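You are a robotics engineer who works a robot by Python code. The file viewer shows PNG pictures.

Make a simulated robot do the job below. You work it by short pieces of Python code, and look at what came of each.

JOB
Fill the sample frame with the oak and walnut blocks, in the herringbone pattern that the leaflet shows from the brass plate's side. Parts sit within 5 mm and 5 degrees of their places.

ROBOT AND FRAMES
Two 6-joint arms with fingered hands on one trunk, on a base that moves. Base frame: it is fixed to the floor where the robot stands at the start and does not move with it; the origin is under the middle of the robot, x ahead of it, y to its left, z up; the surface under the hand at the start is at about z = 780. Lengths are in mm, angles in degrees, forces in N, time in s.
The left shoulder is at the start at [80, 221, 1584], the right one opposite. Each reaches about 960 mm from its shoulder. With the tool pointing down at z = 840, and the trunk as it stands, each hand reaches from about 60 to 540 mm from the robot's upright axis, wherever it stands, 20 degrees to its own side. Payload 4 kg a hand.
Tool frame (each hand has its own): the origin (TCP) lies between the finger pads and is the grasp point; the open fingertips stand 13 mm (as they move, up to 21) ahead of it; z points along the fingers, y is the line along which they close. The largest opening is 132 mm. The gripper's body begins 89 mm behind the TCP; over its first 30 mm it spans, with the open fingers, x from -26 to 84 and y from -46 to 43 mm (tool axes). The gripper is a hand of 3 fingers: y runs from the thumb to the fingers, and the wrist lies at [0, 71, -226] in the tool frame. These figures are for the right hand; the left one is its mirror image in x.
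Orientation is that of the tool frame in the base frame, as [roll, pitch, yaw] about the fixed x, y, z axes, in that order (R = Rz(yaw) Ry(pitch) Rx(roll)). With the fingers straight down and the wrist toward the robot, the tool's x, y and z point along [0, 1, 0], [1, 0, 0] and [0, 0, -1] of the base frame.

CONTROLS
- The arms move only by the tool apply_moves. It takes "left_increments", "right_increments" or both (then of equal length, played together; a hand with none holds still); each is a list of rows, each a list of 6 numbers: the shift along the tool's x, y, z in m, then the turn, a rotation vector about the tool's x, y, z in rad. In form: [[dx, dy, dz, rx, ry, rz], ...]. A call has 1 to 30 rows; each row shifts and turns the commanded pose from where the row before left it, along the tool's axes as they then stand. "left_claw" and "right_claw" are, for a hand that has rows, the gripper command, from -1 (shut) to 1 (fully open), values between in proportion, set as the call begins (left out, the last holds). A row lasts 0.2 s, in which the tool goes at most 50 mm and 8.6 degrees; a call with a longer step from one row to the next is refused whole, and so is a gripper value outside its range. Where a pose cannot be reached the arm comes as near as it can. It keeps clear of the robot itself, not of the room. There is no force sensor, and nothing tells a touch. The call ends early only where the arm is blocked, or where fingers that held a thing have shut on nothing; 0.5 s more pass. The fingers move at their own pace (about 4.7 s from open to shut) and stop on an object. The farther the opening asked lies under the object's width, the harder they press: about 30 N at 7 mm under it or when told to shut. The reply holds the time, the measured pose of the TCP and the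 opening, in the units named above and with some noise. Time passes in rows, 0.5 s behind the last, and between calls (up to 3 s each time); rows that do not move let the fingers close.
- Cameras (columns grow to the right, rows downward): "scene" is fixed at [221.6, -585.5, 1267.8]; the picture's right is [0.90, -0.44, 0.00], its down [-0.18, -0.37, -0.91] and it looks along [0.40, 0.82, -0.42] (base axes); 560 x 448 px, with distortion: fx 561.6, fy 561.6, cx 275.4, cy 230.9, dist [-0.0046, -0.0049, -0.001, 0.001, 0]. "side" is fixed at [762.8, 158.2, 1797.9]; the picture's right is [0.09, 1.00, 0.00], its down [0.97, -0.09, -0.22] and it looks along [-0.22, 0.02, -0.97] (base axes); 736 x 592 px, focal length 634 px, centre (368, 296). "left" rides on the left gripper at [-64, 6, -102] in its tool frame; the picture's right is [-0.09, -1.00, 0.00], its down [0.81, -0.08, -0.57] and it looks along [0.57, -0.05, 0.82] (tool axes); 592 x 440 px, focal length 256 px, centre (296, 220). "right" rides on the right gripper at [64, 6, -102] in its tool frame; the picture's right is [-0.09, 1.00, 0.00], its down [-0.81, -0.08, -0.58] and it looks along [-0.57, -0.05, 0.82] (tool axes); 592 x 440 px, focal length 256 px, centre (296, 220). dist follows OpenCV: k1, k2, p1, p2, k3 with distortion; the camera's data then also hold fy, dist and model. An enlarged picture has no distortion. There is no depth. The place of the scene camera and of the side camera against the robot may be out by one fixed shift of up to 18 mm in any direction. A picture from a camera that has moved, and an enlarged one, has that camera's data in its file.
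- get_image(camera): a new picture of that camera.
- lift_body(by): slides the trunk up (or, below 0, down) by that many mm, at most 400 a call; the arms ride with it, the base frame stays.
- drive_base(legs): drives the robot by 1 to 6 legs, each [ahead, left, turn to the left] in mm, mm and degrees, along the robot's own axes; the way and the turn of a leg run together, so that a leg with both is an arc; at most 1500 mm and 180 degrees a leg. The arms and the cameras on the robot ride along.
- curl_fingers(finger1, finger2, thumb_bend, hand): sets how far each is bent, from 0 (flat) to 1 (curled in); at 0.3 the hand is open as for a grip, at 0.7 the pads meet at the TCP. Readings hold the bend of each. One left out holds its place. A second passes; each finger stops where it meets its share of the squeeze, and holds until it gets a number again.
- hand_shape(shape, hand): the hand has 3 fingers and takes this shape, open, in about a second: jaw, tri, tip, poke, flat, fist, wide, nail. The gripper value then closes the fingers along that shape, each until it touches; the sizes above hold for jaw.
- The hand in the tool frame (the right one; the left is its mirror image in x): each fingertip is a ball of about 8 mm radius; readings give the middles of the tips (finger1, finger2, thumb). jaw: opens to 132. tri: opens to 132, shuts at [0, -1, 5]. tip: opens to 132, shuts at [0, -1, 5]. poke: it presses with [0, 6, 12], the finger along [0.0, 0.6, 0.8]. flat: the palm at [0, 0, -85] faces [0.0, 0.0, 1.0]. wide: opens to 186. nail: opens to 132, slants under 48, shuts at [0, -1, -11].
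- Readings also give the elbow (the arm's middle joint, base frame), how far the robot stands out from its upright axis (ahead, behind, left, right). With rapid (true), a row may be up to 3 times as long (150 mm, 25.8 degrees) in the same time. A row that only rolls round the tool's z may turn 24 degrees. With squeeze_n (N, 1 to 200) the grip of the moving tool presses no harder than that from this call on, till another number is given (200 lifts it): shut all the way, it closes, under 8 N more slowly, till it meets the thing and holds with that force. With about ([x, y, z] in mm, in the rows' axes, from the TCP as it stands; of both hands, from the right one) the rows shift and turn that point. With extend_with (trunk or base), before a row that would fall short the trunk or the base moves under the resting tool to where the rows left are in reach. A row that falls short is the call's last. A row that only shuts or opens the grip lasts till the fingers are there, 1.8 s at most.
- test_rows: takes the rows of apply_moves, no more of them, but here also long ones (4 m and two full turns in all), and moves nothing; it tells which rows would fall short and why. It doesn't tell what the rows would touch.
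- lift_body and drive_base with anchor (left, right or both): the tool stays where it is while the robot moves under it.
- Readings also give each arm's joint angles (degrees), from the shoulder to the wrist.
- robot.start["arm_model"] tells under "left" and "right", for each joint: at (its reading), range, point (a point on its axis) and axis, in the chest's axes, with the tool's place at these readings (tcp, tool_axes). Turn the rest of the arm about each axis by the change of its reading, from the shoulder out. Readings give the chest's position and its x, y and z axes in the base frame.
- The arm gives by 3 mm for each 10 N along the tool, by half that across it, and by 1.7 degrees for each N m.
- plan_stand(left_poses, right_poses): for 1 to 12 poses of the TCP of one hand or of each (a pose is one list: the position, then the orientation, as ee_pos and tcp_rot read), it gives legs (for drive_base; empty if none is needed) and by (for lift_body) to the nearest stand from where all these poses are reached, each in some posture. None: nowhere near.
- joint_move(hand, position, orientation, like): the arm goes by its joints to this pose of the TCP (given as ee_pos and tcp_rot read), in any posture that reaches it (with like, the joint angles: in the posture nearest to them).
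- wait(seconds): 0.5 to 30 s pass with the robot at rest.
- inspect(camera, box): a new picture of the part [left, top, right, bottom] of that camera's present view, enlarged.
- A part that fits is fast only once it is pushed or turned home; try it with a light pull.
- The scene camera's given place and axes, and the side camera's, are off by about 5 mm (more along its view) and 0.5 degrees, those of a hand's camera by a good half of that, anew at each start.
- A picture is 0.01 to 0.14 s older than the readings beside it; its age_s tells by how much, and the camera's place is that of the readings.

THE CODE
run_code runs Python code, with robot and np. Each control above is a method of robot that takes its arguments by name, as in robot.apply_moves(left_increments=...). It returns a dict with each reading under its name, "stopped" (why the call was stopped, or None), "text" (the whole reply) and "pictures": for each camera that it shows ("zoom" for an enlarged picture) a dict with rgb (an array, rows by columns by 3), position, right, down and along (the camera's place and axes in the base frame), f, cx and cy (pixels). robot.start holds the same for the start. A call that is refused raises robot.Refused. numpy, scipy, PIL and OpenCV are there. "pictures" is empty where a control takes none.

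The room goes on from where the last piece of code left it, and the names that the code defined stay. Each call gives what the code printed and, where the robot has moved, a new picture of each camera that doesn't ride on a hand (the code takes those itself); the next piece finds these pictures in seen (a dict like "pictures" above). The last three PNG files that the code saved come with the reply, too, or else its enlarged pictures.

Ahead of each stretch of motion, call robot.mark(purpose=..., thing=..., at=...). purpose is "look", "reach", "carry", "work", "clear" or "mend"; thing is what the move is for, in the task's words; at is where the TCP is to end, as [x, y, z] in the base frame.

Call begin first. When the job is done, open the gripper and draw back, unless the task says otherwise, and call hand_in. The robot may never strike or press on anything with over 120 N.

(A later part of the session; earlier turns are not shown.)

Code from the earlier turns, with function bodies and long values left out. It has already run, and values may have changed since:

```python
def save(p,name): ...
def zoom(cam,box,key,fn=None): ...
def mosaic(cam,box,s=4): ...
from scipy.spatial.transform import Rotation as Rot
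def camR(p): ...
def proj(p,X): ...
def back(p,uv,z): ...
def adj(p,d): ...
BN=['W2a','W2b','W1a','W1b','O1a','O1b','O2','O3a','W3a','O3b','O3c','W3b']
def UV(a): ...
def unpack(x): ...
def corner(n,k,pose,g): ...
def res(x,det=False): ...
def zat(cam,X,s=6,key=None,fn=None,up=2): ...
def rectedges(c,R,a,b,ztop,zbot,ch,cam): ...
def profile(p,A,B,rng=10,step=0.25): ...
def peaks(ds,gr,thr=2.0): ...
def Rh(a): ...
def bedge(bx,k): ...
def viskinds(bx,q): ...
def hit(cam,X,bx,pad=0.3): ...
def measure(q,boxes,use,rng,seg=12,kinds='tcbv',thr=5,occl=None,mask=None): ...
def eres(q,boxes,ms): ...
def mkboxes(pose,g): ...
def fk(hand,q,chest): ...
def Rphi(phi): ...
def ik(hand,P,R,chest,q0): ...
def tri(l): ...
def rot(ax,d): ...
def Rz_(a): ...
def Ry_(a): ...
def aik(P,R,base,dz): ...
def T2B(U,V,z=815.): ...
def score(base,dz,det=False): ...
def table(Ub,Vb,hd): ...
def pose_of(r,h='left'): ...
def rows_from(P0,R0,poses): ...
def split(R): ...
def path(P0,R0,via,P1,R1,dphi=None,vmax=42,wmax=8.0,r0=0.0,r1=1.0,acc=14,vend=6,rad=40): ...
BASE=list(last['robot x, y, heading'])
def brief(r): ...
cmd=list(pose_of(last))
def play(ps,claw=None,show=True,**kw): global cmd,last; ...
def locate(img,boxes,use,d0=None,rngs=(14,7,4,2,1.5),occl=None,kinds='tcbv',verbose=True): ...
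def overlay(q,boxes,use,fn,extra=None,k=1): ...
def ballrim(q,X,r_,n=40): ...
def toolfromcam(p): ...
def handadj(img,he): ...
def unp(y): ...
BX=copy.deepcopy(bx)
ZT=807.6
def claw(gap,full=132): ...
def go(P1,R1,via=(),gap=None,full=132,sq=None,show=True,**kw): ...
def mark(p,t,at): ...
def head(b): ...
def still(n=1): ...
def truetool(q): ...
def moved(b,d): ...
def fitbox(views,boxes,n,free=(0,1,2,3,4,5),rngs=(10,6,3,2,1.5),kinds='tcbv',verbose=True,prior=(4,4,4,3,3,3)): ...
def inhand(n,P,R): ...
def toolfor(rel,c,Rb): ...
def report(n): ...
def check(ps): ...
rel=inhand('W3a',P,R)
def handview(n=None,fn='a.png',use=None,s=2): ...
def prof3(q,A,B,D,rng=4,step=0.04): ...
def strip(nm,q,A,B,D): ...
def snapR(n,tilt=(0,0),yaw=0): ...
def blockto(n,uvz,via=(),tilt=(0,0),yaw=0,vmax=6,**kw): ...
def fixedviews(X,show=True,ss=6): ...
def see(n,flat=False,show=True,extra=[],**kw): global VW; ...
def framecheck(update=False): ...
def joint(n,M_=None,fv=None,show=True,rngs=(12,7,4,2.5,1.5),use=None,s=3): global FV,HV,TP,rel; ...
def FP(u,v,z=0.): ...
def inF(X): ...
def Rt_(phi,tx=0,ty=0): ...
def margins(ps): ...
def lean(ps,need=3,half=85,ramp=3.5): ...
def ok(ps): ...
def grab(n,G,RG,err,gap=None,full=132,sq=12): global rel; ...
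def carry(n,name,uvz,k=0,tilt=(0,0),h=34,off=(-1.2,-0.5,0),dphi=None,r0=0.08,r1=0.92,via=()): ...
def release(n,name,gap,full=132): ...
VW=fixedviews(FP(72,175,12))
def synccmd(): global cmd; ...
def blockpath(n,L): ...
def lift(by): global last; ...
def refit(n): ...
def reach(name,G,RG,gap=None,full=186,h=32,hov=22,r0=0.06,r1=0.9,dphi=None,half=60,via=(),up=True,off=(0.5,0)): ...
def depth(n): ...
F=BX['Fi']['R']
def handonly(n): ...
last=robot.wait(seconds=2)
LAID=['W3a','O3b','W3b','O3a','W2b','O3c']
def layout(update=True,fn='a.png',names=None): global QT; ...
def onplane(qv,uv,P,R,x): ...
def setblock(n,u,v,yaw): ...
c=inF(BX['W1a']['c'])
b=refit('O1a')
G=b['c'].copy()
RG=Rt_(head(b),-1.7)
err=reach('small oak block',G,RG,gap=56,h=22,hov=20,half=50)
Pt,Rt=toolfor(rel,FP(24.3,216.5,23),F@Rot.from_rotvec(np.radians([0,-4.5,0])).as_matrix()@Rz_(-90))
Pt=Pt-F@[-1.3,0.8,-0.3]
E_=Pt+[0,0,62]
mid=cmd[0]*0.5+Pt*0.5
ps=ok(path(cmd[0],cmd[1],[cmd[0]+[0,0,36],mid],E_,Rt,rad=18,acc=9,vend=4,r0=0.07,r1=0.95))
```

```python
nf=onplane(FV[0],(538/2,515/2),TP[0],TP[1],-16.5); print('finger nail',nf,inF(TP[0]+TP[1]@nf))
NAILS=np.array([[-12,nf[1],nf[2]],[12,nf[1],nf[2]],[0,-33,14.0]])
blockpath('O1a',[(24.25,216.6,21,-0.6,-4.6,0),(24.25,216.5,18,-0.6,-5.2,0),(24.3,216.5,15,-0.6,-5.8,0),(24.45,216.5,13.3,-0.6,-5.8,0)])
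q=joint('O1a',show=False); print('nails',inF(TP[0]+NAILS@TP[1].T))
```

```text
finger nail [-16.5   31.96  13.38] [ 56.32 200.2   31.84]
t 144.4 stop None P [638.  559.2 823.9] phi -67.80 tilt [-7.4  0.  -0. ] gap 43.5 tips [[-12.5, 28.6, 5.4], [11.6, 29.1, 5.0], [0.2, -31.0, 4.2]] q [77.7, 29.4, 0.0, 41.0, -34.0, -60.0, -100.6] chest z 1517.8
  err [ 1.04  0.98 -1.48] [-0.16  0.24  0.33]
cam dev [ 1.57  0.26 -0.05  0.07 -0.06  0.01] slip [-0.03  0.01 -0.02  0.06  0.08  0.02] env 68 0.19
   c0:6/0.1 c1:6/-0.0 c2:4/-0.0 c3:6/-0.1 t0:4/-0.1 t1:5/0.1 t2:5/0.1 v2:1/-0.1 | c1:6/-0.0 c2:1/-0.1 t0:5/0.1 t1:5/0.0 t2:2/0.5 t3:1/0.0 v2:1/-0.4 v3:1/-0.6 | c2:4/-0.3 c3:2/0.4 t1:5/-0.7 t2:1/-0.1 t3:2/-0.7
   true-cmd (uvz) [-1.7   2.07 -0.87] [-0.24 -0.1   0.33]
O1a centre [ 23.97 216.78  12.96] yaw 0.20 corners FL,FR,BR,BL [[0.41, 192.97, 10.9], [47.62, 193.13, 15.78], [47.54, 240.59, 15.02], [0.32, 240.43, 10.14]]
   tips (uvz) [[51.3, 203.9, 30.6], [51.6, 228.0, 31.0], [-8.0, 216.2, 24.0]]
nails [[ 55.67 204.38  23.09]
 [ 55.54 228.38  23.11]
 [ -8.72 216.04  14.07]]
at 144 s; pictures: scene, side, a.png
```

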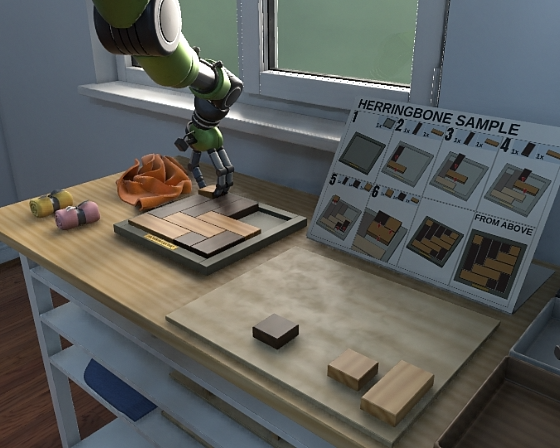

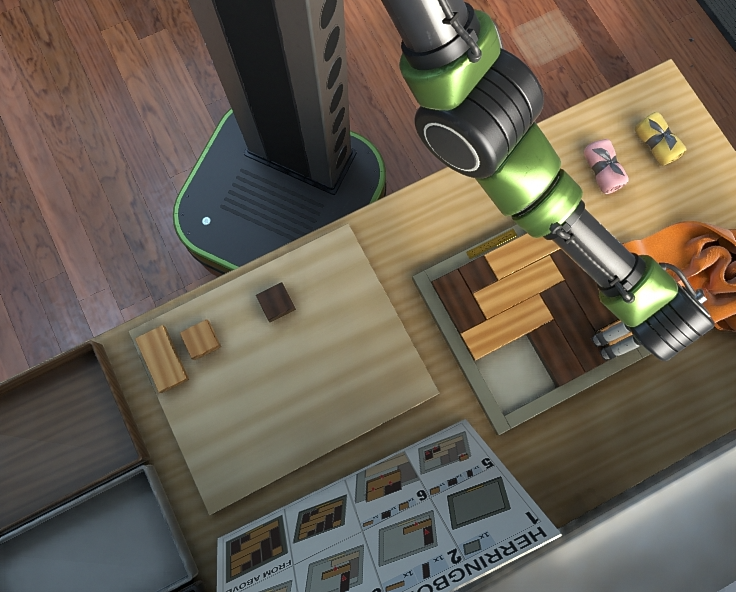

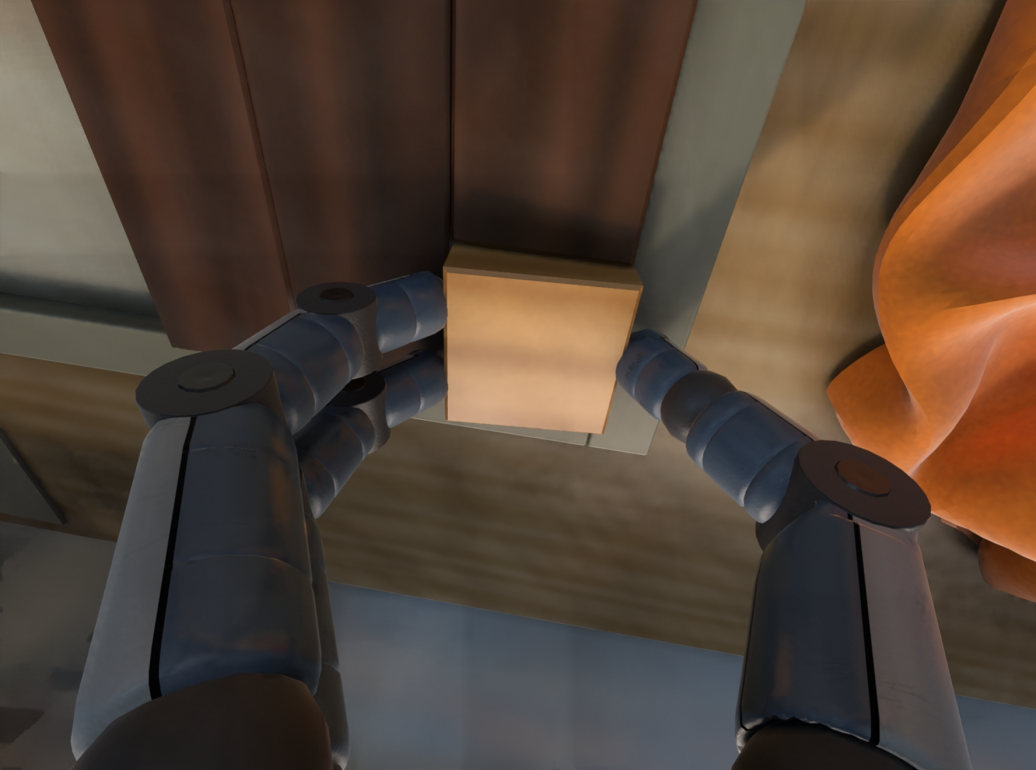

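```python
blockpath('O1a',[(24.55,216.5,12.4,-0.9,-5.9,0.15),(24.55,216.5,10.6,-0.9,-5.9,0.15),(24.55,216.5,9.2,-0.9,-5.9,0.15)])
q=joint('O1a',show=False); print('nails',inF(TP[0]+NAILS@TP[1].T))
c=inF(BX['O1a']['c'])
if 23.9<c[0]<25.1 and abs(c[1]-216.55)<0.65 and c[2]<10.3:
    release('O1a','small oak block',55,186)
    see('O1a',flat=True)
```

```text
t 145.3 stop None P [637.6 558.4 821.7] phi -67.80 tilt [-7.5  0.   0. ] gap 43.5 tips [[-12.5, 28.6, 5.4], [11.6, 29.1, 5.0], [0.2, -31.0, 4.2]] q [77.7, 29.7, 0.0, 39.9, -34.3, -59.3, -100.1] chest z 1517.9
  err [0.69 0.82 0.08] [-0.26  0.2   0.33]
cam dev [ 1.28  0.5  -0.33  0.04 -0.04  0.03] slip [-0.02 -0.03  0.05 -0.09 -0.   -0.03] env 74 0.21
   c0:6/0.0 c1:6/-0.1 c2:4/-0.0 c3:6/-0.1 t0:4/-0.1 t1:5/0.0 t2:5/0.1 | c1:6/0.1 c2:2/0.6 t0:5/0.2 t1:5/0.1 t2:2/0.5 t3:1/0.0 | c2:5/-0.4 c3:2/-0.6 t1:5/-0.1 t2:1/-0.2 t3:2/-0.1
   true-cmd (uvz) [-1.72  1.73 -0.28] [-0.23 -0.11  0.33]
O1a centre [ 24.56 216.13   9.85] yaw 0.17 corners FL,FR,BR,BL [[0.99, 192.33, 7.76], [48.19, 192.47, 12.71], [48.13, 239.93, 11.94], [0.92, 239.79, 6.98]]
   tips (uvz) [[51.9, 203.2, 27.4], [52.2, 227.3, 27.9], [-7.4, 215.6, 20.9]]
nails [[ 56.24 203.76  19.93]
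 [ 56.11 227.76  19.95]
 [ -8.16 215.42  10.91]]
gap 54.2 [[-11.4, 34.9, 5.3], [11.9, 35.8, 4.8], [-0.2, -36.4, 3.9]]
fit O1a [0.45 1.06 0.   0.   0.   0.09] c1:5/0.5 c2:6/0.3 t0:5/-0.1 t1:5/-0.1 t2:5/-0.1 t3:2/0.1 | c2:2/-1.4 c3:2/-0.1 t2:1/-1.3 t3:2/0.1
O1a centre [ 23.74 216.94   0.  ] yaw 0.27 corners FL,FR,BR,BL [[0.11, 193.1, 0.0], [47.58, 193.32, 0.0], [47.36, 240.78, 0.0], [-0.11, 240.56, 0.0]]
at 147 s; pictures: scene, side, a.png, b.png, c.png
```

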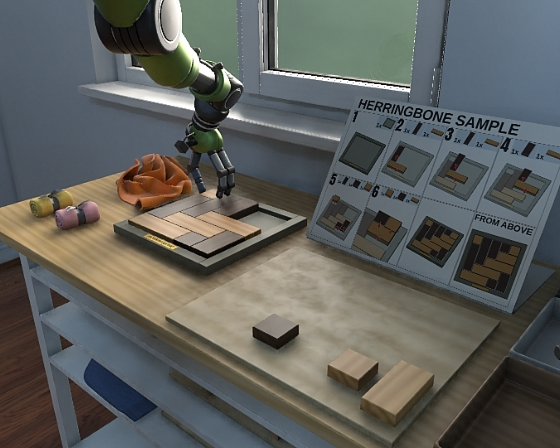

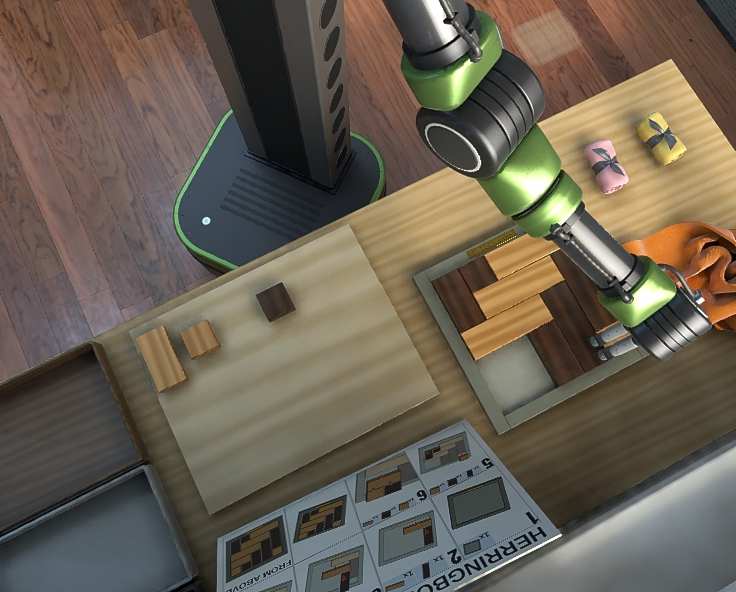

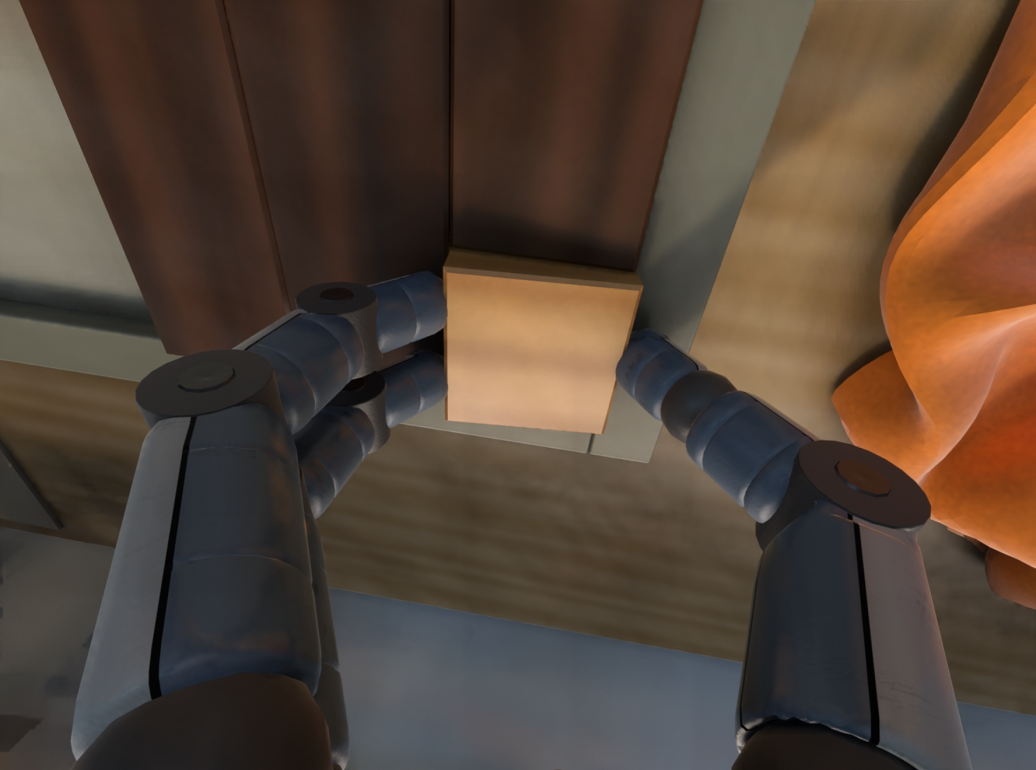

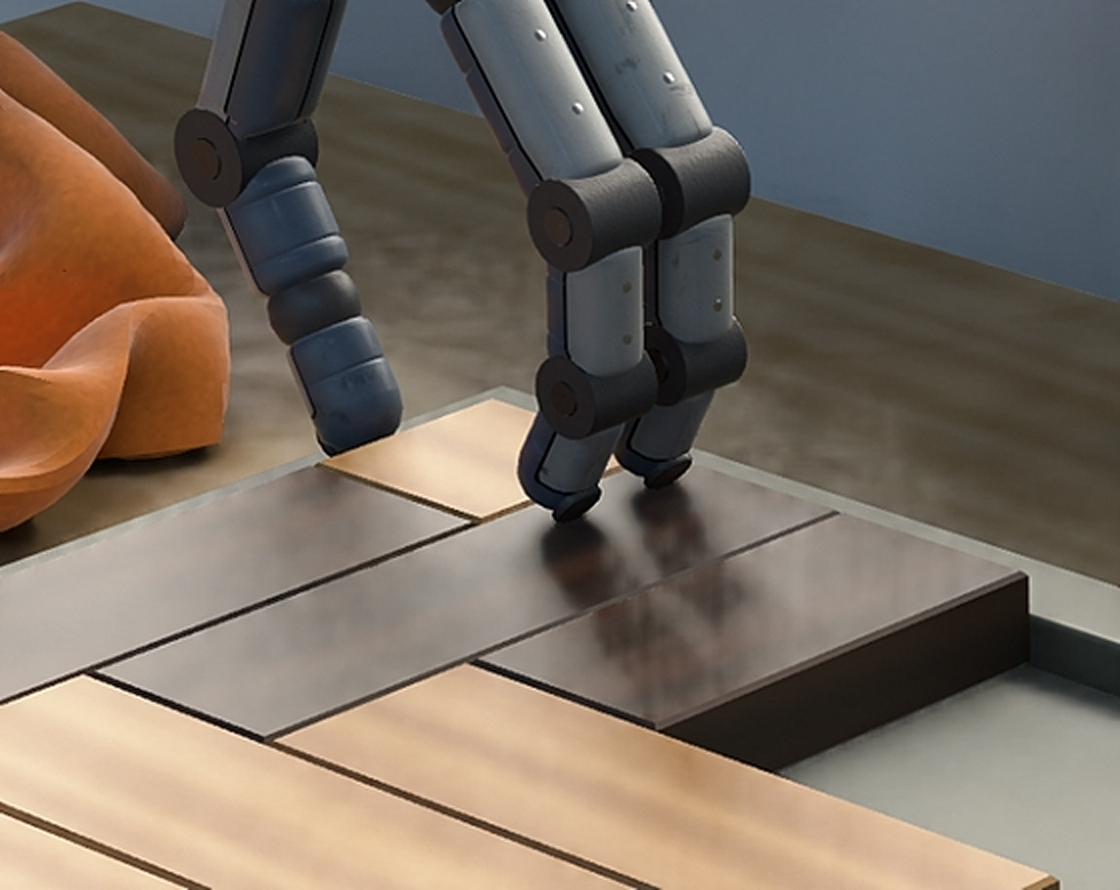

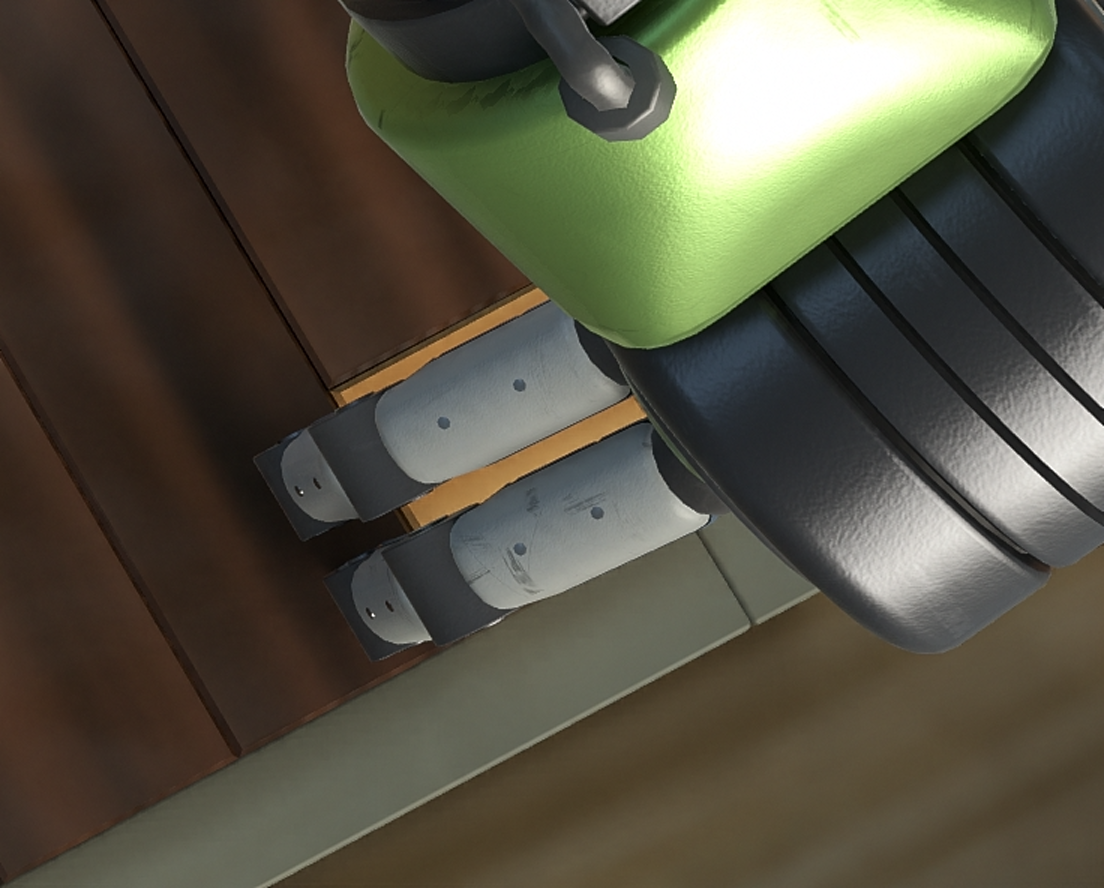

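```python
LAID.append('O1a')
b=refit('O2'); G=b['c'].copy(); G[2]=ZT+1.3; RG=Rt_(head(b),-0.4); G=G+RG@[0,-0.5,0]
err=reach('medium oak block',G,RG,gap=104,h=24,hov=20,half=65,r0=0.3,r1=0.93)
layout(update=False,fn='b.png'); framecheck();
```

```text
fit O2 [-0.02 -0.01  0.    0.    0.    0.01] b0:6/-0.0 b1:12/0.4 c0:6/-0.3 c1:12/-0.1 t0:5/-0.3 t1:12/-0.0 t2:5/0.3 v0:1/0.1 v1:1/0.0 v2:1/0.2 | b2:6/-0.1 b3:12/-0.0 c0:6/0.1 c1:12/0.2 c2:6/-0.2 c3:12/0.0 t0:5/0.2 t1:12/0.0 t2:5/-0.1 t3:12/0.1
lean [ 0.   0.   0.   0.   0.   0.   0.   0.   0.   0.   1.   4.5  8.  11.5 14.5 15.5 14.5 12.   8.5  5.   1.5  0.   0.   0. ]
24 rows, margins [9, 12, 16, 19, 23, 26, 28, 30, 24, 16, 10, 6, 4, 3, 3, 3, 3, 3, 5, 7, 10, 12, 15, 15]
t 151.9 stop None P [ 607.6 -160.9  829.3] phi 22.30 tilt [-0.4  0.3 -0. ] gap 102.7 tips [[-12.0, 59.0, 5.2], [12.2, 60.0, 5.5], [0.0, -61.0, 3.5]] q [-5.2, 14.8, 0.0, 63.4, 33.1, -100.1, 57.1] chest z 1517.2
  err [1.64 0.13 0.4 ] [0.28 0.11 0.03]
locate 86 med 0.09 [ 1.56  3.54 -3.1  -0.04 -0.2  -0.41]
true-cmd [0.91 0.87 0.39] [0.06 0.15 0.02]
   res [(4, 0.03), (12, 0.3), (4, 0.1), (12, 0.29)] W3a centre [ 23.99 120.34   0.  ] yaw -0.07 corners FL,FR,BR,BL [[0.17, 48.64, 0.0], [47.63, 48.58, 0.0], [47.81, 192.04, 0.0], [0.35, 192.1, 0.0]]
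   res [(12, 0.01), (4, 0.42), (12, 0.01), (4, 0.43)] O3b centre [71.69 24.28  0.  ] yaw 0.30 corners FL,FR,BR,BL [[0.09, 0.18, 0.0], [143.55, 0.92, 0.0], [143.3, 48.38, 0.0], [-0.16, 47.64, 0.0]]
   res [(12, 0.08), (4, 0.09), (12, 0.08), (4, 0.02)] W3b centre [ 72.22 168.78   0.  ] yaw 0.00 corners FL,FR,BR,BL [[48.49, 97.04, 0.0], [95.96, 97.05, 0.0], [95.94, 240.51, 0.0], [48.48, 240.51, 0.0]]
   res [(4, 0.12), (12, 0.09), (4, 0.13), (12, 0.06)] O3a centre [119.91  72.85   0.  ] yaw 0.01 corners FL,FR,BR,BL [[48.18, 49.1, 0.0], [191.64, 49.13, 0.0], [191.63, 96.6, 0.0], [48.17, 96.56, 0.0]]
   res [(4, 0.14), (8, 0.04), (4, 0.44), (8, 0.04)] W2b centre [119.92 192.97   0.  ] yaw 0.02 corners FL,FR,BR,BL [[96.2, 145.23, 0.0], [143.67, 145.25, 0.0], [143.63, 240.72, 0.0], [96.17, 240.7, 0.0]]
   res [(12, 0.08), (4, 0.09), (12, 0.04), (4, 0.09)] O3c centre [168.18 120.83   0.  ] yaw 0.10 corners FL,FR,BR,BL [[96.49, 96.98, 0.0], [239.96, 97.23, 0.0], [239.87, 144.69, 0.0], [96.41, 144.44, 0.0]]
   res [(4, 0.2), (8, 0.02), (4, 0.94), (8, 0.02)] W2a centre [217.22  49.55   0.  ] yaw -0.02 corners FL,FR,BR,BL [[193.47, 1.82, 0.0], [240.94, 1.81, 0.0], [240.97, 97.28, 0.0], [193.51, 97.29, 0.0]]
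   res [(4, 0.0), (4, 0.02), (4, 0.0), (4, 0.01)] W1a centre [168.54  24.67   0.  ] yaw 0.40 corners FL,FR,BR,BL [[144.97, 0.77, 0.0], [192.43, 1.11, 0.0], [192.1, 48.57, 0.0], [144.64, 48.24, 0.0]]
   res [(4, 0.03), (4, 0.05), (4, 0.07), (4, 0.05)] O1a centre [ 24.01 216.29   0.  ] yaw 0.26 corners FL,FR,BR,BL [[0.39, 192.45, 0.0], [47.85, 192.67, 0.0], [47.64, 240.13, 0.0], [0.17, 239.92, 0.0]]
frame moved (u,v,yaw) [-0.17  0.03] 0.006 [113, 190]
at 152 s; pictures: scene, side, a.png, b.png
```

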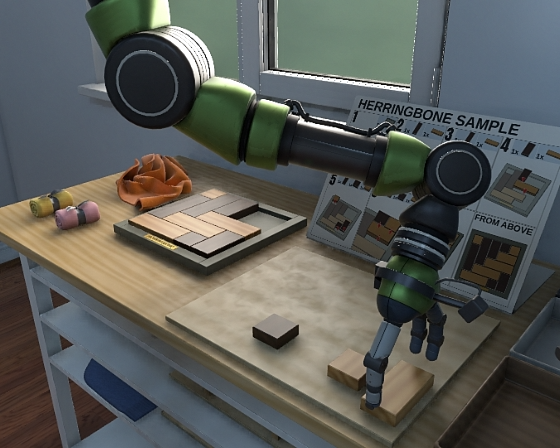

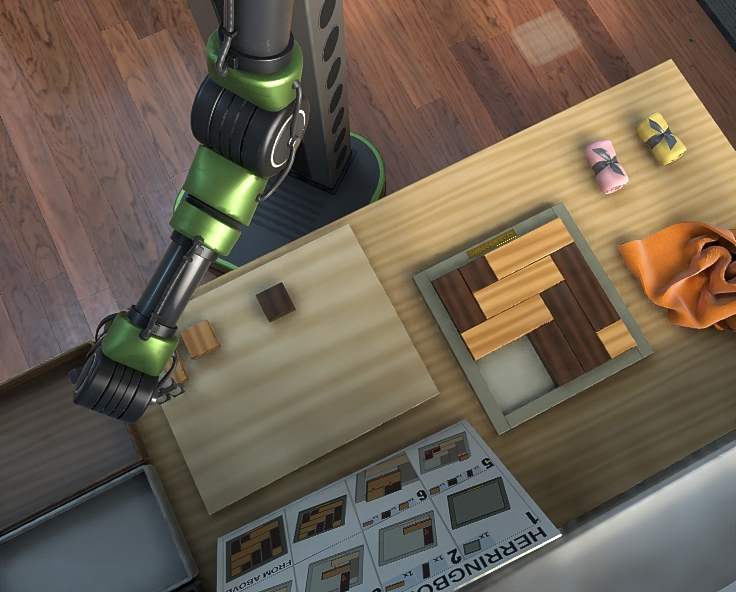

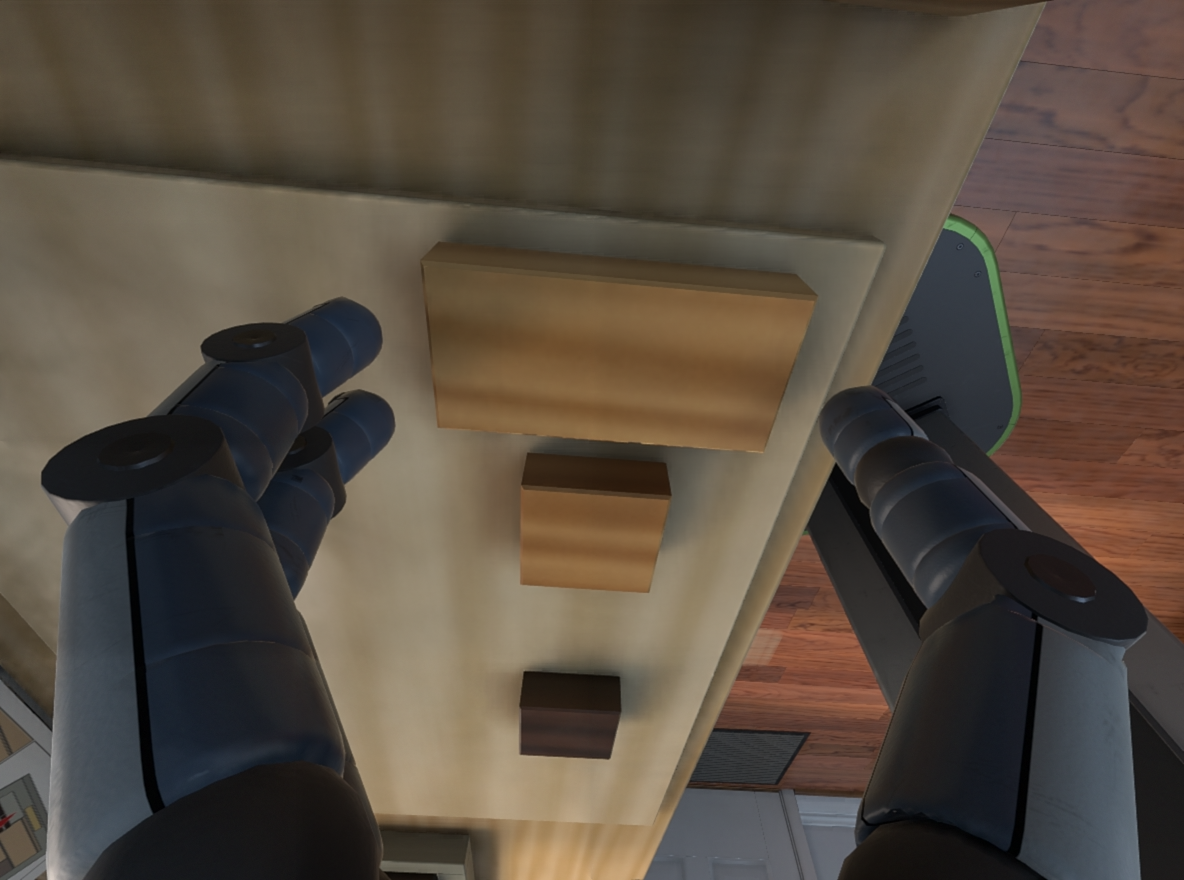

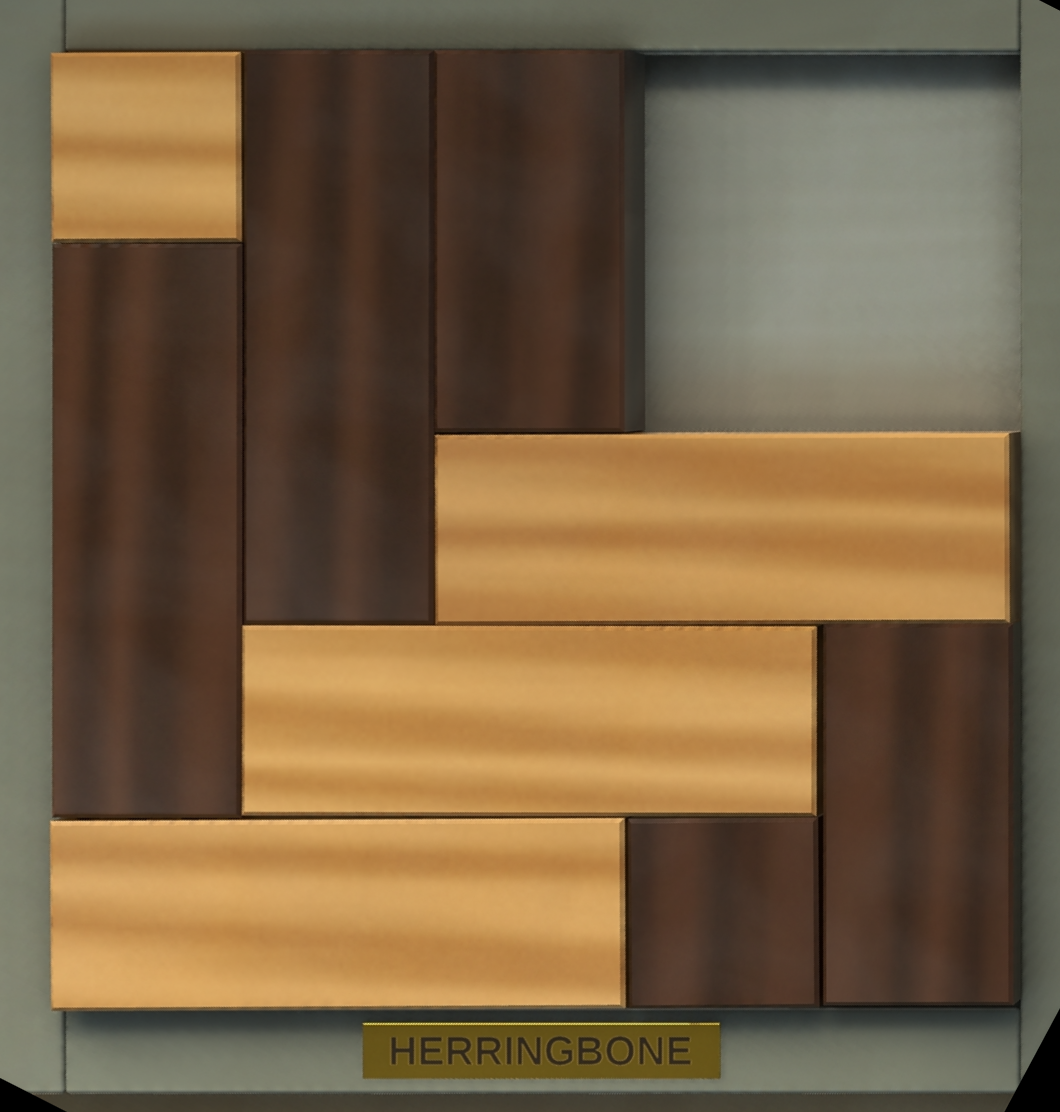

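```python
setblock('O3a',119.92,72.85,0.01); setblock('W1a',168.54,24.67,0.4); setblock('O1a',24.01,216.29,0.26); setblock('W2b',119.92,192.9,0.02)
q=grab('O2',G,RG,err,full=186,sq=10)
dep=depth('O2'); print('top at tool z',rel[0][2]-18.12)
assert 88<last['left_finger_gap']<97 and rel[0][2]-18.12<2.4
q=carry('O2','medium oak block',(192.3,145.5+23.75,24),k=1,tilt=(0,3),off=(-1.2,0.9,-0.2),h=31,r0=0.05,r1=0.62)
```

```text
t 154.7 stop None P [ 606.4 -162.3  809.6] phi 22.30 tilt [-0.4  0.3 -0. ] gap 89.6 tips [[-11.9, 53.8, 4.5], [12.5, 53.4, 5.2], [-0.1, -53.0, 3.5]] q [-5.3, 16.1, 0.0, 57.9, 32.9, -96.6, 55.0] chest z 1517.2
  err [ 1.85 -0.4   1.09] [0.28 0.11 0.03]
cam dev [-0.86  0.43  0.25 -0.09  0.01  0.06] slip [ 0.49  0.18 -0.02  0.   -0.18 -0.06] env 64 0.11
   b1:12/0.0 c0:5/0.2 c1:12/-0.1 c2:4/0.2 c3:12/-0.2 t0:4/0.1 t1:11/0.0 t2:5/-0.1 v1:1/-0.0 v2:1/-0.1 | b0:6/0.2 b1:12/-0.8 c0:3/-0.1 c1:12/0.0 t0:3/-0.1 t1:11/0.1 t2:5/0.2 v0:1/-0.0 v1:1/-0.1 v2:1/0.1 | b2:1/-0.2 b3:5/-0.0 c2:2/-0.8 c3:4/0.1 t2:2/0.2 t3:6/0.1
   true-cmd (uvz) [-0.55  1.27  0.44] [-0.09  0.11  0.03]
O2 centre [679.44 -82.15  -2.77] yaw 0.35 corners FL,FR,BR,BL [[656.0, -130.03, -2.82], [703.46, -129.75, -2.86], [702.89, -34.28, -2.72], [655.42, -34.56, -2.69]]
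   tips (uvz) [[691.0, -29.2, 12.4], [666.6, -29.8, 11.8], [679.9, -136.1, 12.9]]
tip depth [2.97 3.64 2.39]
top at tool z 1.327175313452834
22 rows, margins [17, 16, 13, 13, 15, 16, 18, 21, 23, 25, 28, 30, 32, 33, 30, 27, 24, 22, 21, 21, 21, 21]
t 159.5 stop None P [659.5 382.3 835.4] phi 111.99 tilt [-3.2  0.4 -0. ] gap 90.1 tips [[-11.9, 53.8, 4.5], [11.9, 55.4, 4.8], [-0.1, -53.0, 3.5]] q [71.9, 14.0, 0.0, 66.1, 34.4, -93.7, 68.3] chest z 1516.6
  err [ 1.04  0.37 -0.44] [-0.16  0.3   0.04]
cam dev [ 0.3  -0.69  1.47  0.08 -0.12 -0.05] slip [-0.07  0.03 -0.19 -0.19  0.16 -0.04] env 230 0.33
   b1:12/-0.0 c0:4/-0.0 c1:12/-0.1 c2:4/-0.5 c3:12/0.2 t0:4/0.1 t1:12/0.2 t2:5/-0.2 v1:1/0.2 v2:1/-0.6 | b0:5/0.1 b3:12/-0.4 c0:4/0.2 c3:12/0.1 t0:3/0.2 t1:10/0.0 t2:5/0.0 t3:12/0.1 v0:1/-0.0 v1:1/0.2 v3:1/0.1 | b0:4/-0.2 c0:4/-0.3 c1:5/-0.0 c2:2/0.5 c3:4/-0.2 t0:4/-0.2 t1:5/0.1 t2:2/0.8 t3:4/-0.2
   true-cmd (uvz) [-1.2   1.54 -0.23] [-0.21 -0.14 -0.  ]
O2 centre [192.29 169.77  23.78] yaw -0.06 corners FL,FR,BR,BL [[144.59, 146.09, 26.24], [239.95, 145.98, 21.67], [239.99, 193.45, 21.31], [144.63, 193.55, 25.88]]
   tips (uvz) [[140.3, 181.7, 41.7], [138.7, 157.9, 41.6], [247.0, 170.0, 37.0]]
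at 160 s; pictures: scene, side, b.png, c.png, a.png
```

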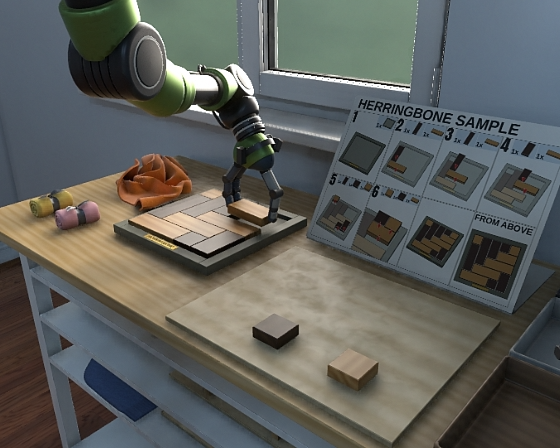

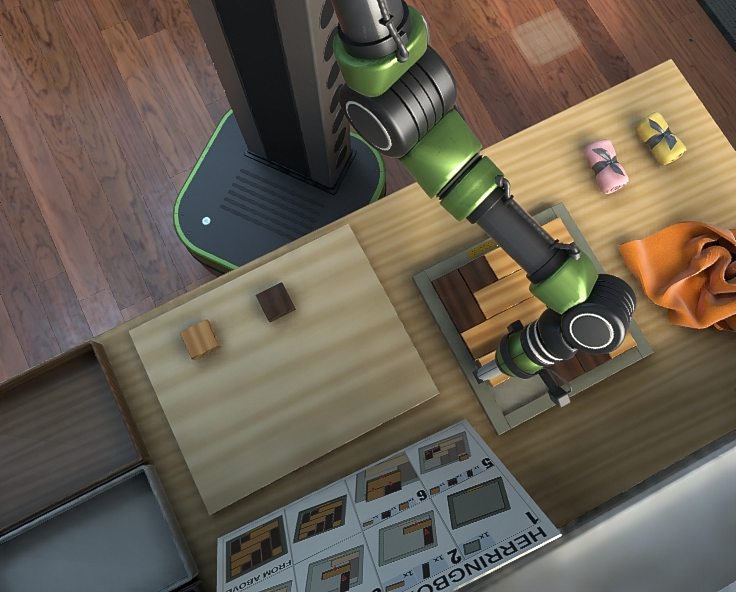

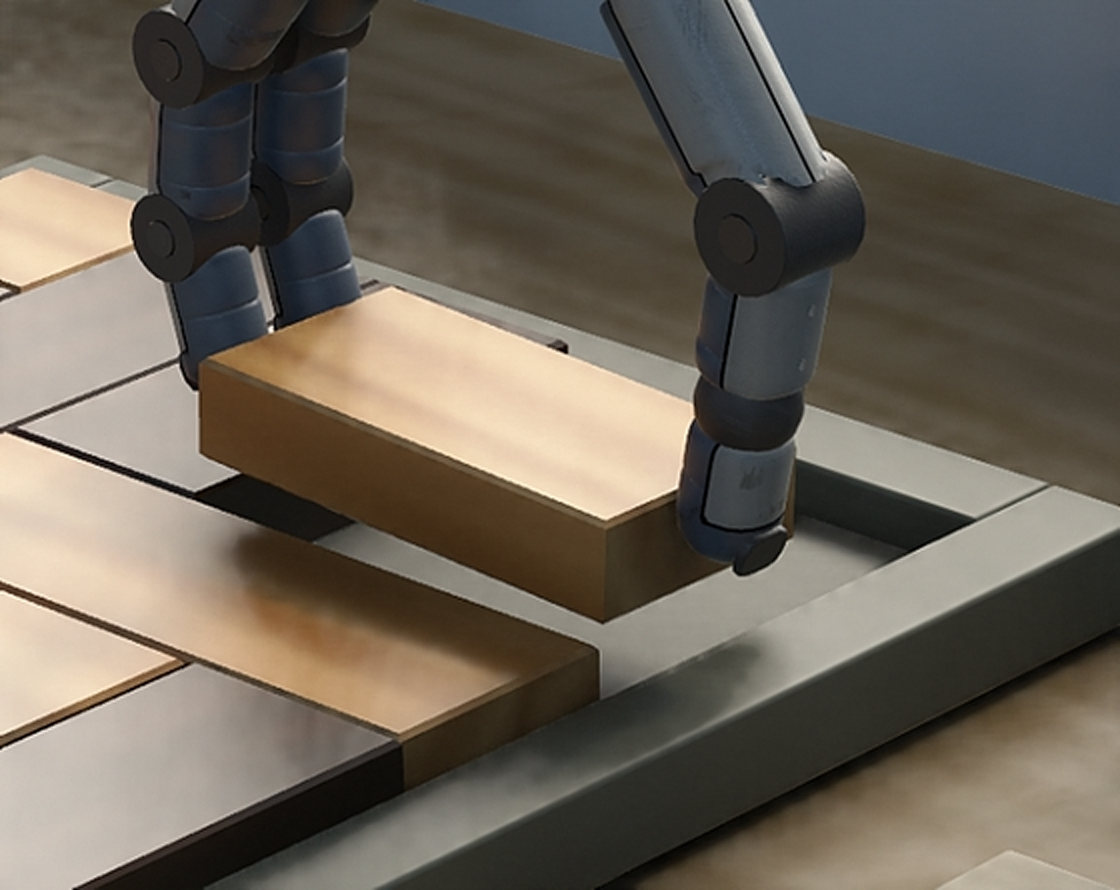

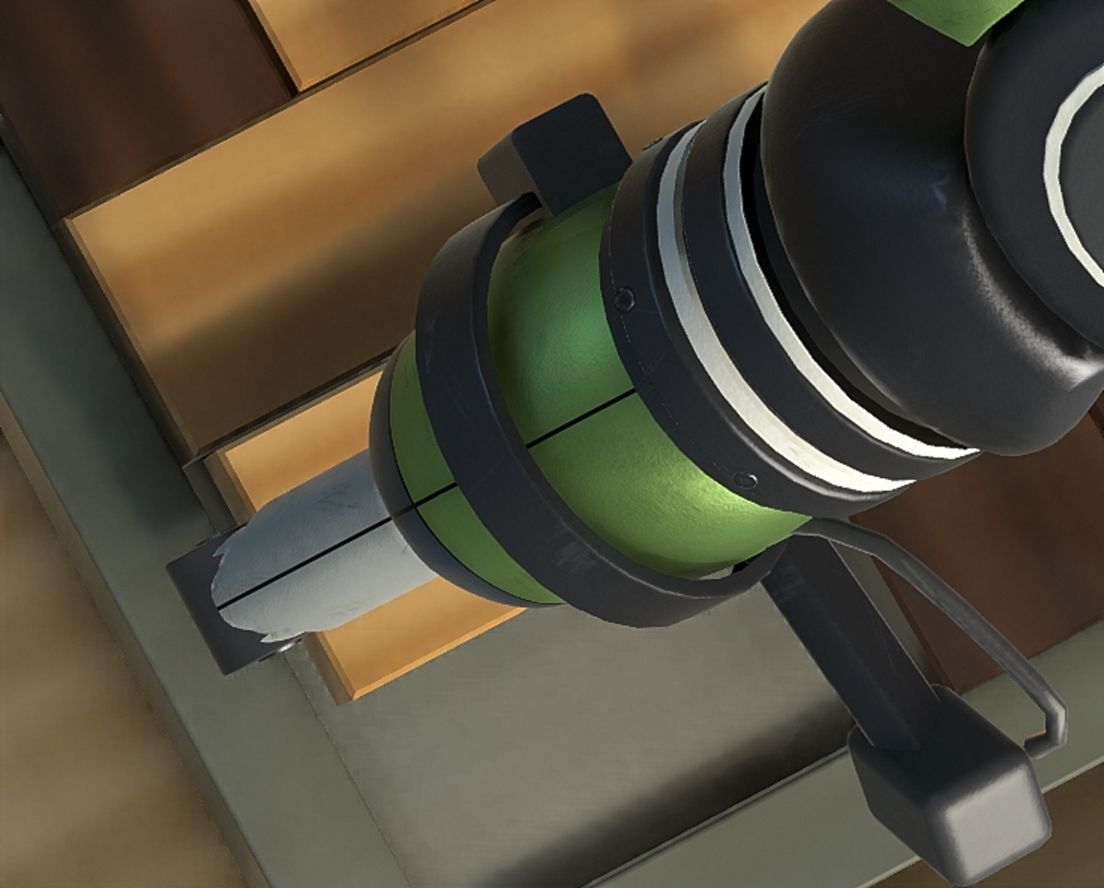

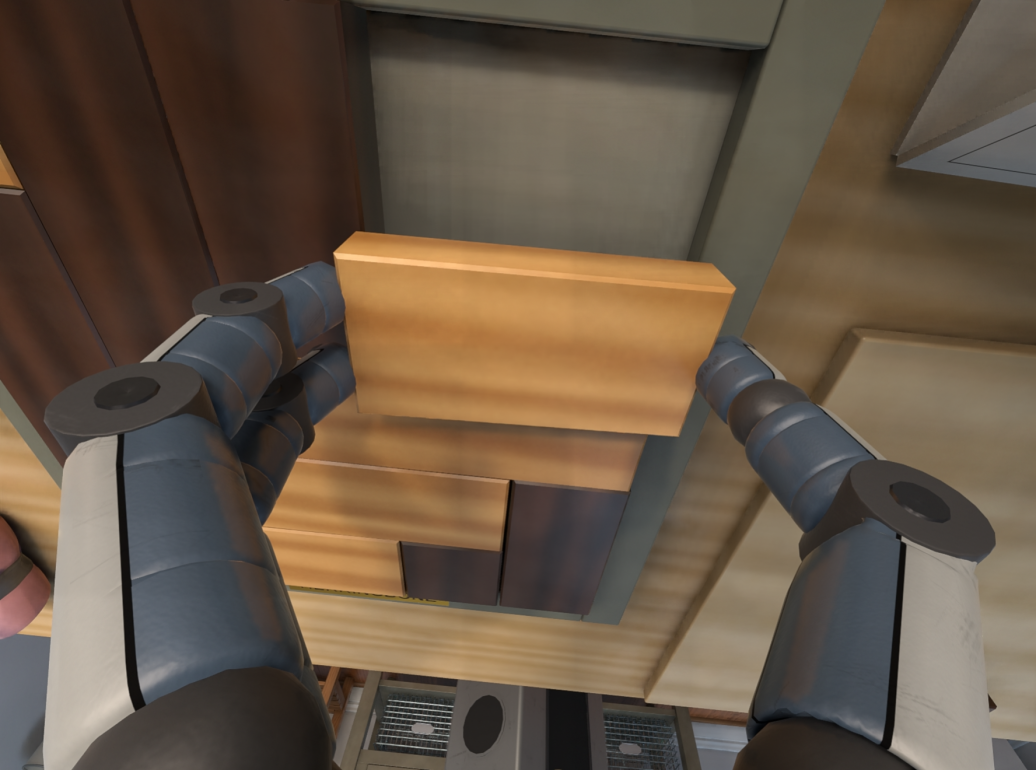

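```python
u=192.2
blockpath('O2',[(u,169.5,22,0,3.3,0.05),(u,169.3,18.5,0,3.9,0.1),(u,169.2,14,0,4.3,0.1),(u,169.0,10.5,0,4.3,0.1),(u,168.1,8.9,0,4.3,0.1)])
q=joint('O2',show=False)
print('nails',inF(TP[0]+np.array([[-12,58,13.0],[12,58,13.0],[0,-61,12.6]])@TP[1].T))
```

```text
t 160.9 stop None P [659.4 380.1 820.5] phi 112.01 tilt [-4.5 -0.2 -0. ] gap 90.1 tips [[-11.9, 53.8, 4.5], [11.9, 55.4, 4.8], [-0.1, -53.0, 3.5]] q [71.3, 13.8, 0.0, 64.1, 33.4, -90.5, 67.2] chest z 1516.6
  err [ 2.45 -0.74 -0.36] [-0.34  0.06 -0.09]
cam dev [ 0.46 -0.57  0.29 -0.01 -0.07 -0.  ] slip [ 0.02  0.04  0.07 -0.03 -0.03  0.01] env 221 0.28
   b1:12/0.1 c0:4/-0.1 c1:12/-0.1 c2:4/-0.2 c3:12/0.3 t0:4/0.1 t1:12/0.2 t2:5/0.2 v1:1/0.1 v2:1/-0.2 | b0:1/0.9 c0:4/0.3 c3:12/0.0 t0:2/0.1 t1:10/0.0 t2:5/-0.0 t3:12/0.1 v1:1/0.1 | b0:4/0.6 c0:4/-0.2 c1:9/-0.0 c2:5/-0.1 c3:4/-0.5 t0:3/-0.1 t1:7/0.0 t2:3/0.5 t3:3/-0.2
   true-cmd (uvz) [-0.45  2.29 -0.07] [-0.05 -0.31 -0.1 ]
O2 centre [192.98 168.94   9.07] yaw 0.02 corners FL,FR,BR,BL [[145.37, 145.18, 12.4], [240.6, 145.22, 5.6], [240.59, 192.69, 5.75], [145.37, 192.65, 12.55]]
   tips (uvz) [[141.5, 180.6, 28.3], [139.9, 156.8, 28.0], [248.0, 169.1, 20.9]]
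nails [[136.62 180.77  20.15]
 [136.66 156.78  20.02]
 [255.31 169.03  11.19]]
at 161 s; pictures: scene, side, a.png
```

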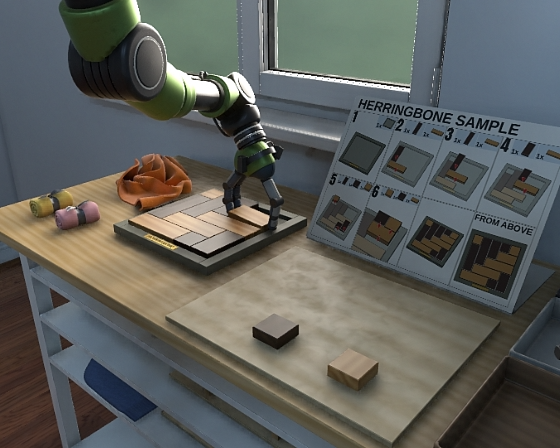

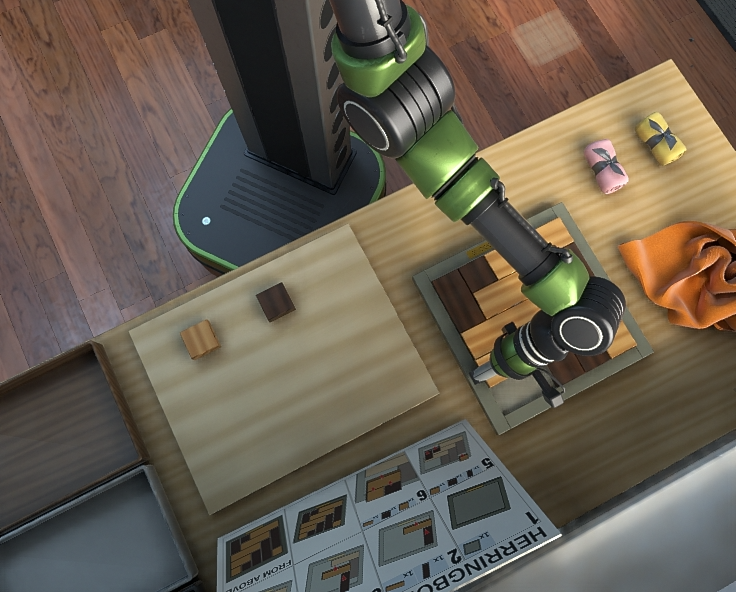

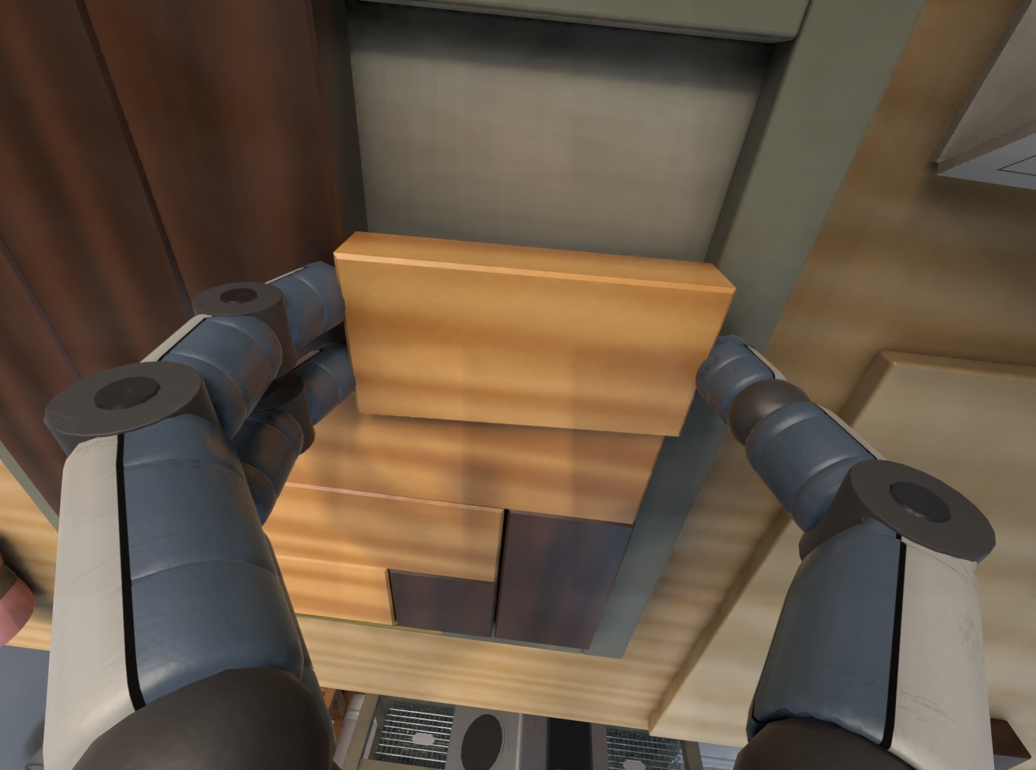

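```python
blockpath('O2',[(192.6,167.85,8.1,0.15,4.1,0.02)])
release('O2','medium oak block',103,186)
see('O2',flat=True,show=False)
b2=fitbox(VW,BX,'O2',rngs=(4,2,1.5),kinds='t'); assert abs(inF(b2['c'])[2])<0.8 and len(measure(VW[0],BX,['O2'],1.5,seg=7,occl=BN,kinds='t'))>18
LAID.append('O2')
b=refit('W1b'); G=b['c'].copy(); G[2]=ZT+1.5; RG=Rt_(head(b)+90,-1.7)
err=reach('second small walnut block',G,RG,gap=56,h=22,hov=20,half=50)
layout(update=False,fn='b.png',names=['O3c','W2b','O2','O3a','W2a'])
```

```text
t 161.5 stop None P [656.9 381.9 820.5] phi 111.91 tilt [-4.7 -0.3  0. ] gap 90.1 tips [[-12.6, 55.2, 4.9], [11.9, 55.4, 4.8], [-0.1, -53.0, 3.5]] q [71.4, 13.6, 0.0, 64.1, 33.3, -90.4, 67.0] chest z 1516.7
  err [1.09 1.11 0.61] [-0.11  0.01 -0.19]
gap 102.7 [[-11.9, 58.8, 4.8], [12.6, 59.7, 5.3], [0.2, -61.2, 2.9]]
fit O2 [-0.27  0.88  0.    0.    0.   -0.58] b0:1/-0.5 c0:4/0.4 c3:8/1.0 t0:3/0.4 t1:11/-0.3 t2:5/-0.5 t3:12/0.3 | b0:3/0.1 c0:4/-0.7 c1:8/0.3 c2:2/-0.0 c3:4/-0.2 t0:3/-0.2 t1:8/0.1 t2:3/0.9 t3:3/-0.2
O2 centre [191.68 167.93   0.  ] yaw -0.55 corners FL,FR,BR,BL [[143.72, 144.66, 0.0], [239.19, 143.74, 0.0], [239.64, 191.2, 0.0], [144.18, 192.12, 0.0]]
fit O2 [-0.07 -0.21  0.25 -0.05 -0.06  0.24] t0:5/0.0 t1:11/0.1 t2:5/-0.2 t3:12/-0.0 | t0:3/-0.0 t1:8/-0.2 t2:2/1.0 t3:3/-0.1
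fit W1b [-0.    0.07  0.    0.    0.   -0.02] b0:6/0.4 b1:6/0.1 c0:6/0.1 c1:6/0.2 t0:5/0.1 t1:5/0.2 t2:5/0.1 t3:5/-0.1 v0:1/-0.0 v2:1/0.3 | b2:6/0.0 c0:6/0.0 c1:6/-0.1 c2:1/0.1 t0:5/-0.2 t1:5/-0.2 t2:5/0.1 t3:5/0.2
14 rows, margins [21, 22, 21, 21, 23, 25, 28, 32, 37, 40, 41, 41, 40, 39]
Traceback (most recent call last):
  File "code82", line 8, in <module>
    err=reach('second small walnut block',G,RG,gap=56,h=22,hov=20,half=50)
  File "code54", line 18, in reach
    ps=ok(lean(path(cmd[0],cmd[1],([np.r_[cmd[0][:2],z]] if up else [])+[np.r_[w[:2],z] for w in via]+[np.r_[G[:2]+off,z+5]],G+[*off,hov],RG,rad=18 if up else 30,r0=r0,r1=r1,acc=10,vend=5,wmax=7.7,dphi=dphi),half=half))
  File "code37", line 19, in ok
    assert t.startswith('every row'),t
           ~~~~~~~~~~~~^^^^^^^^^^^^^
AssertionError: left hand would fall short: row 12 (row 12: the arm would meet the robot's body; short by 14.0 mm and 0.0 degrees; the last pose is in reach with the trunk moved by 50.0 mm; with extend_with the robot looks for a place from which the rows are in reach)
at 163 s; pictures: scene, side, 1255_zoom.png, 1256_zoom.png, 1257_zoom.png
```

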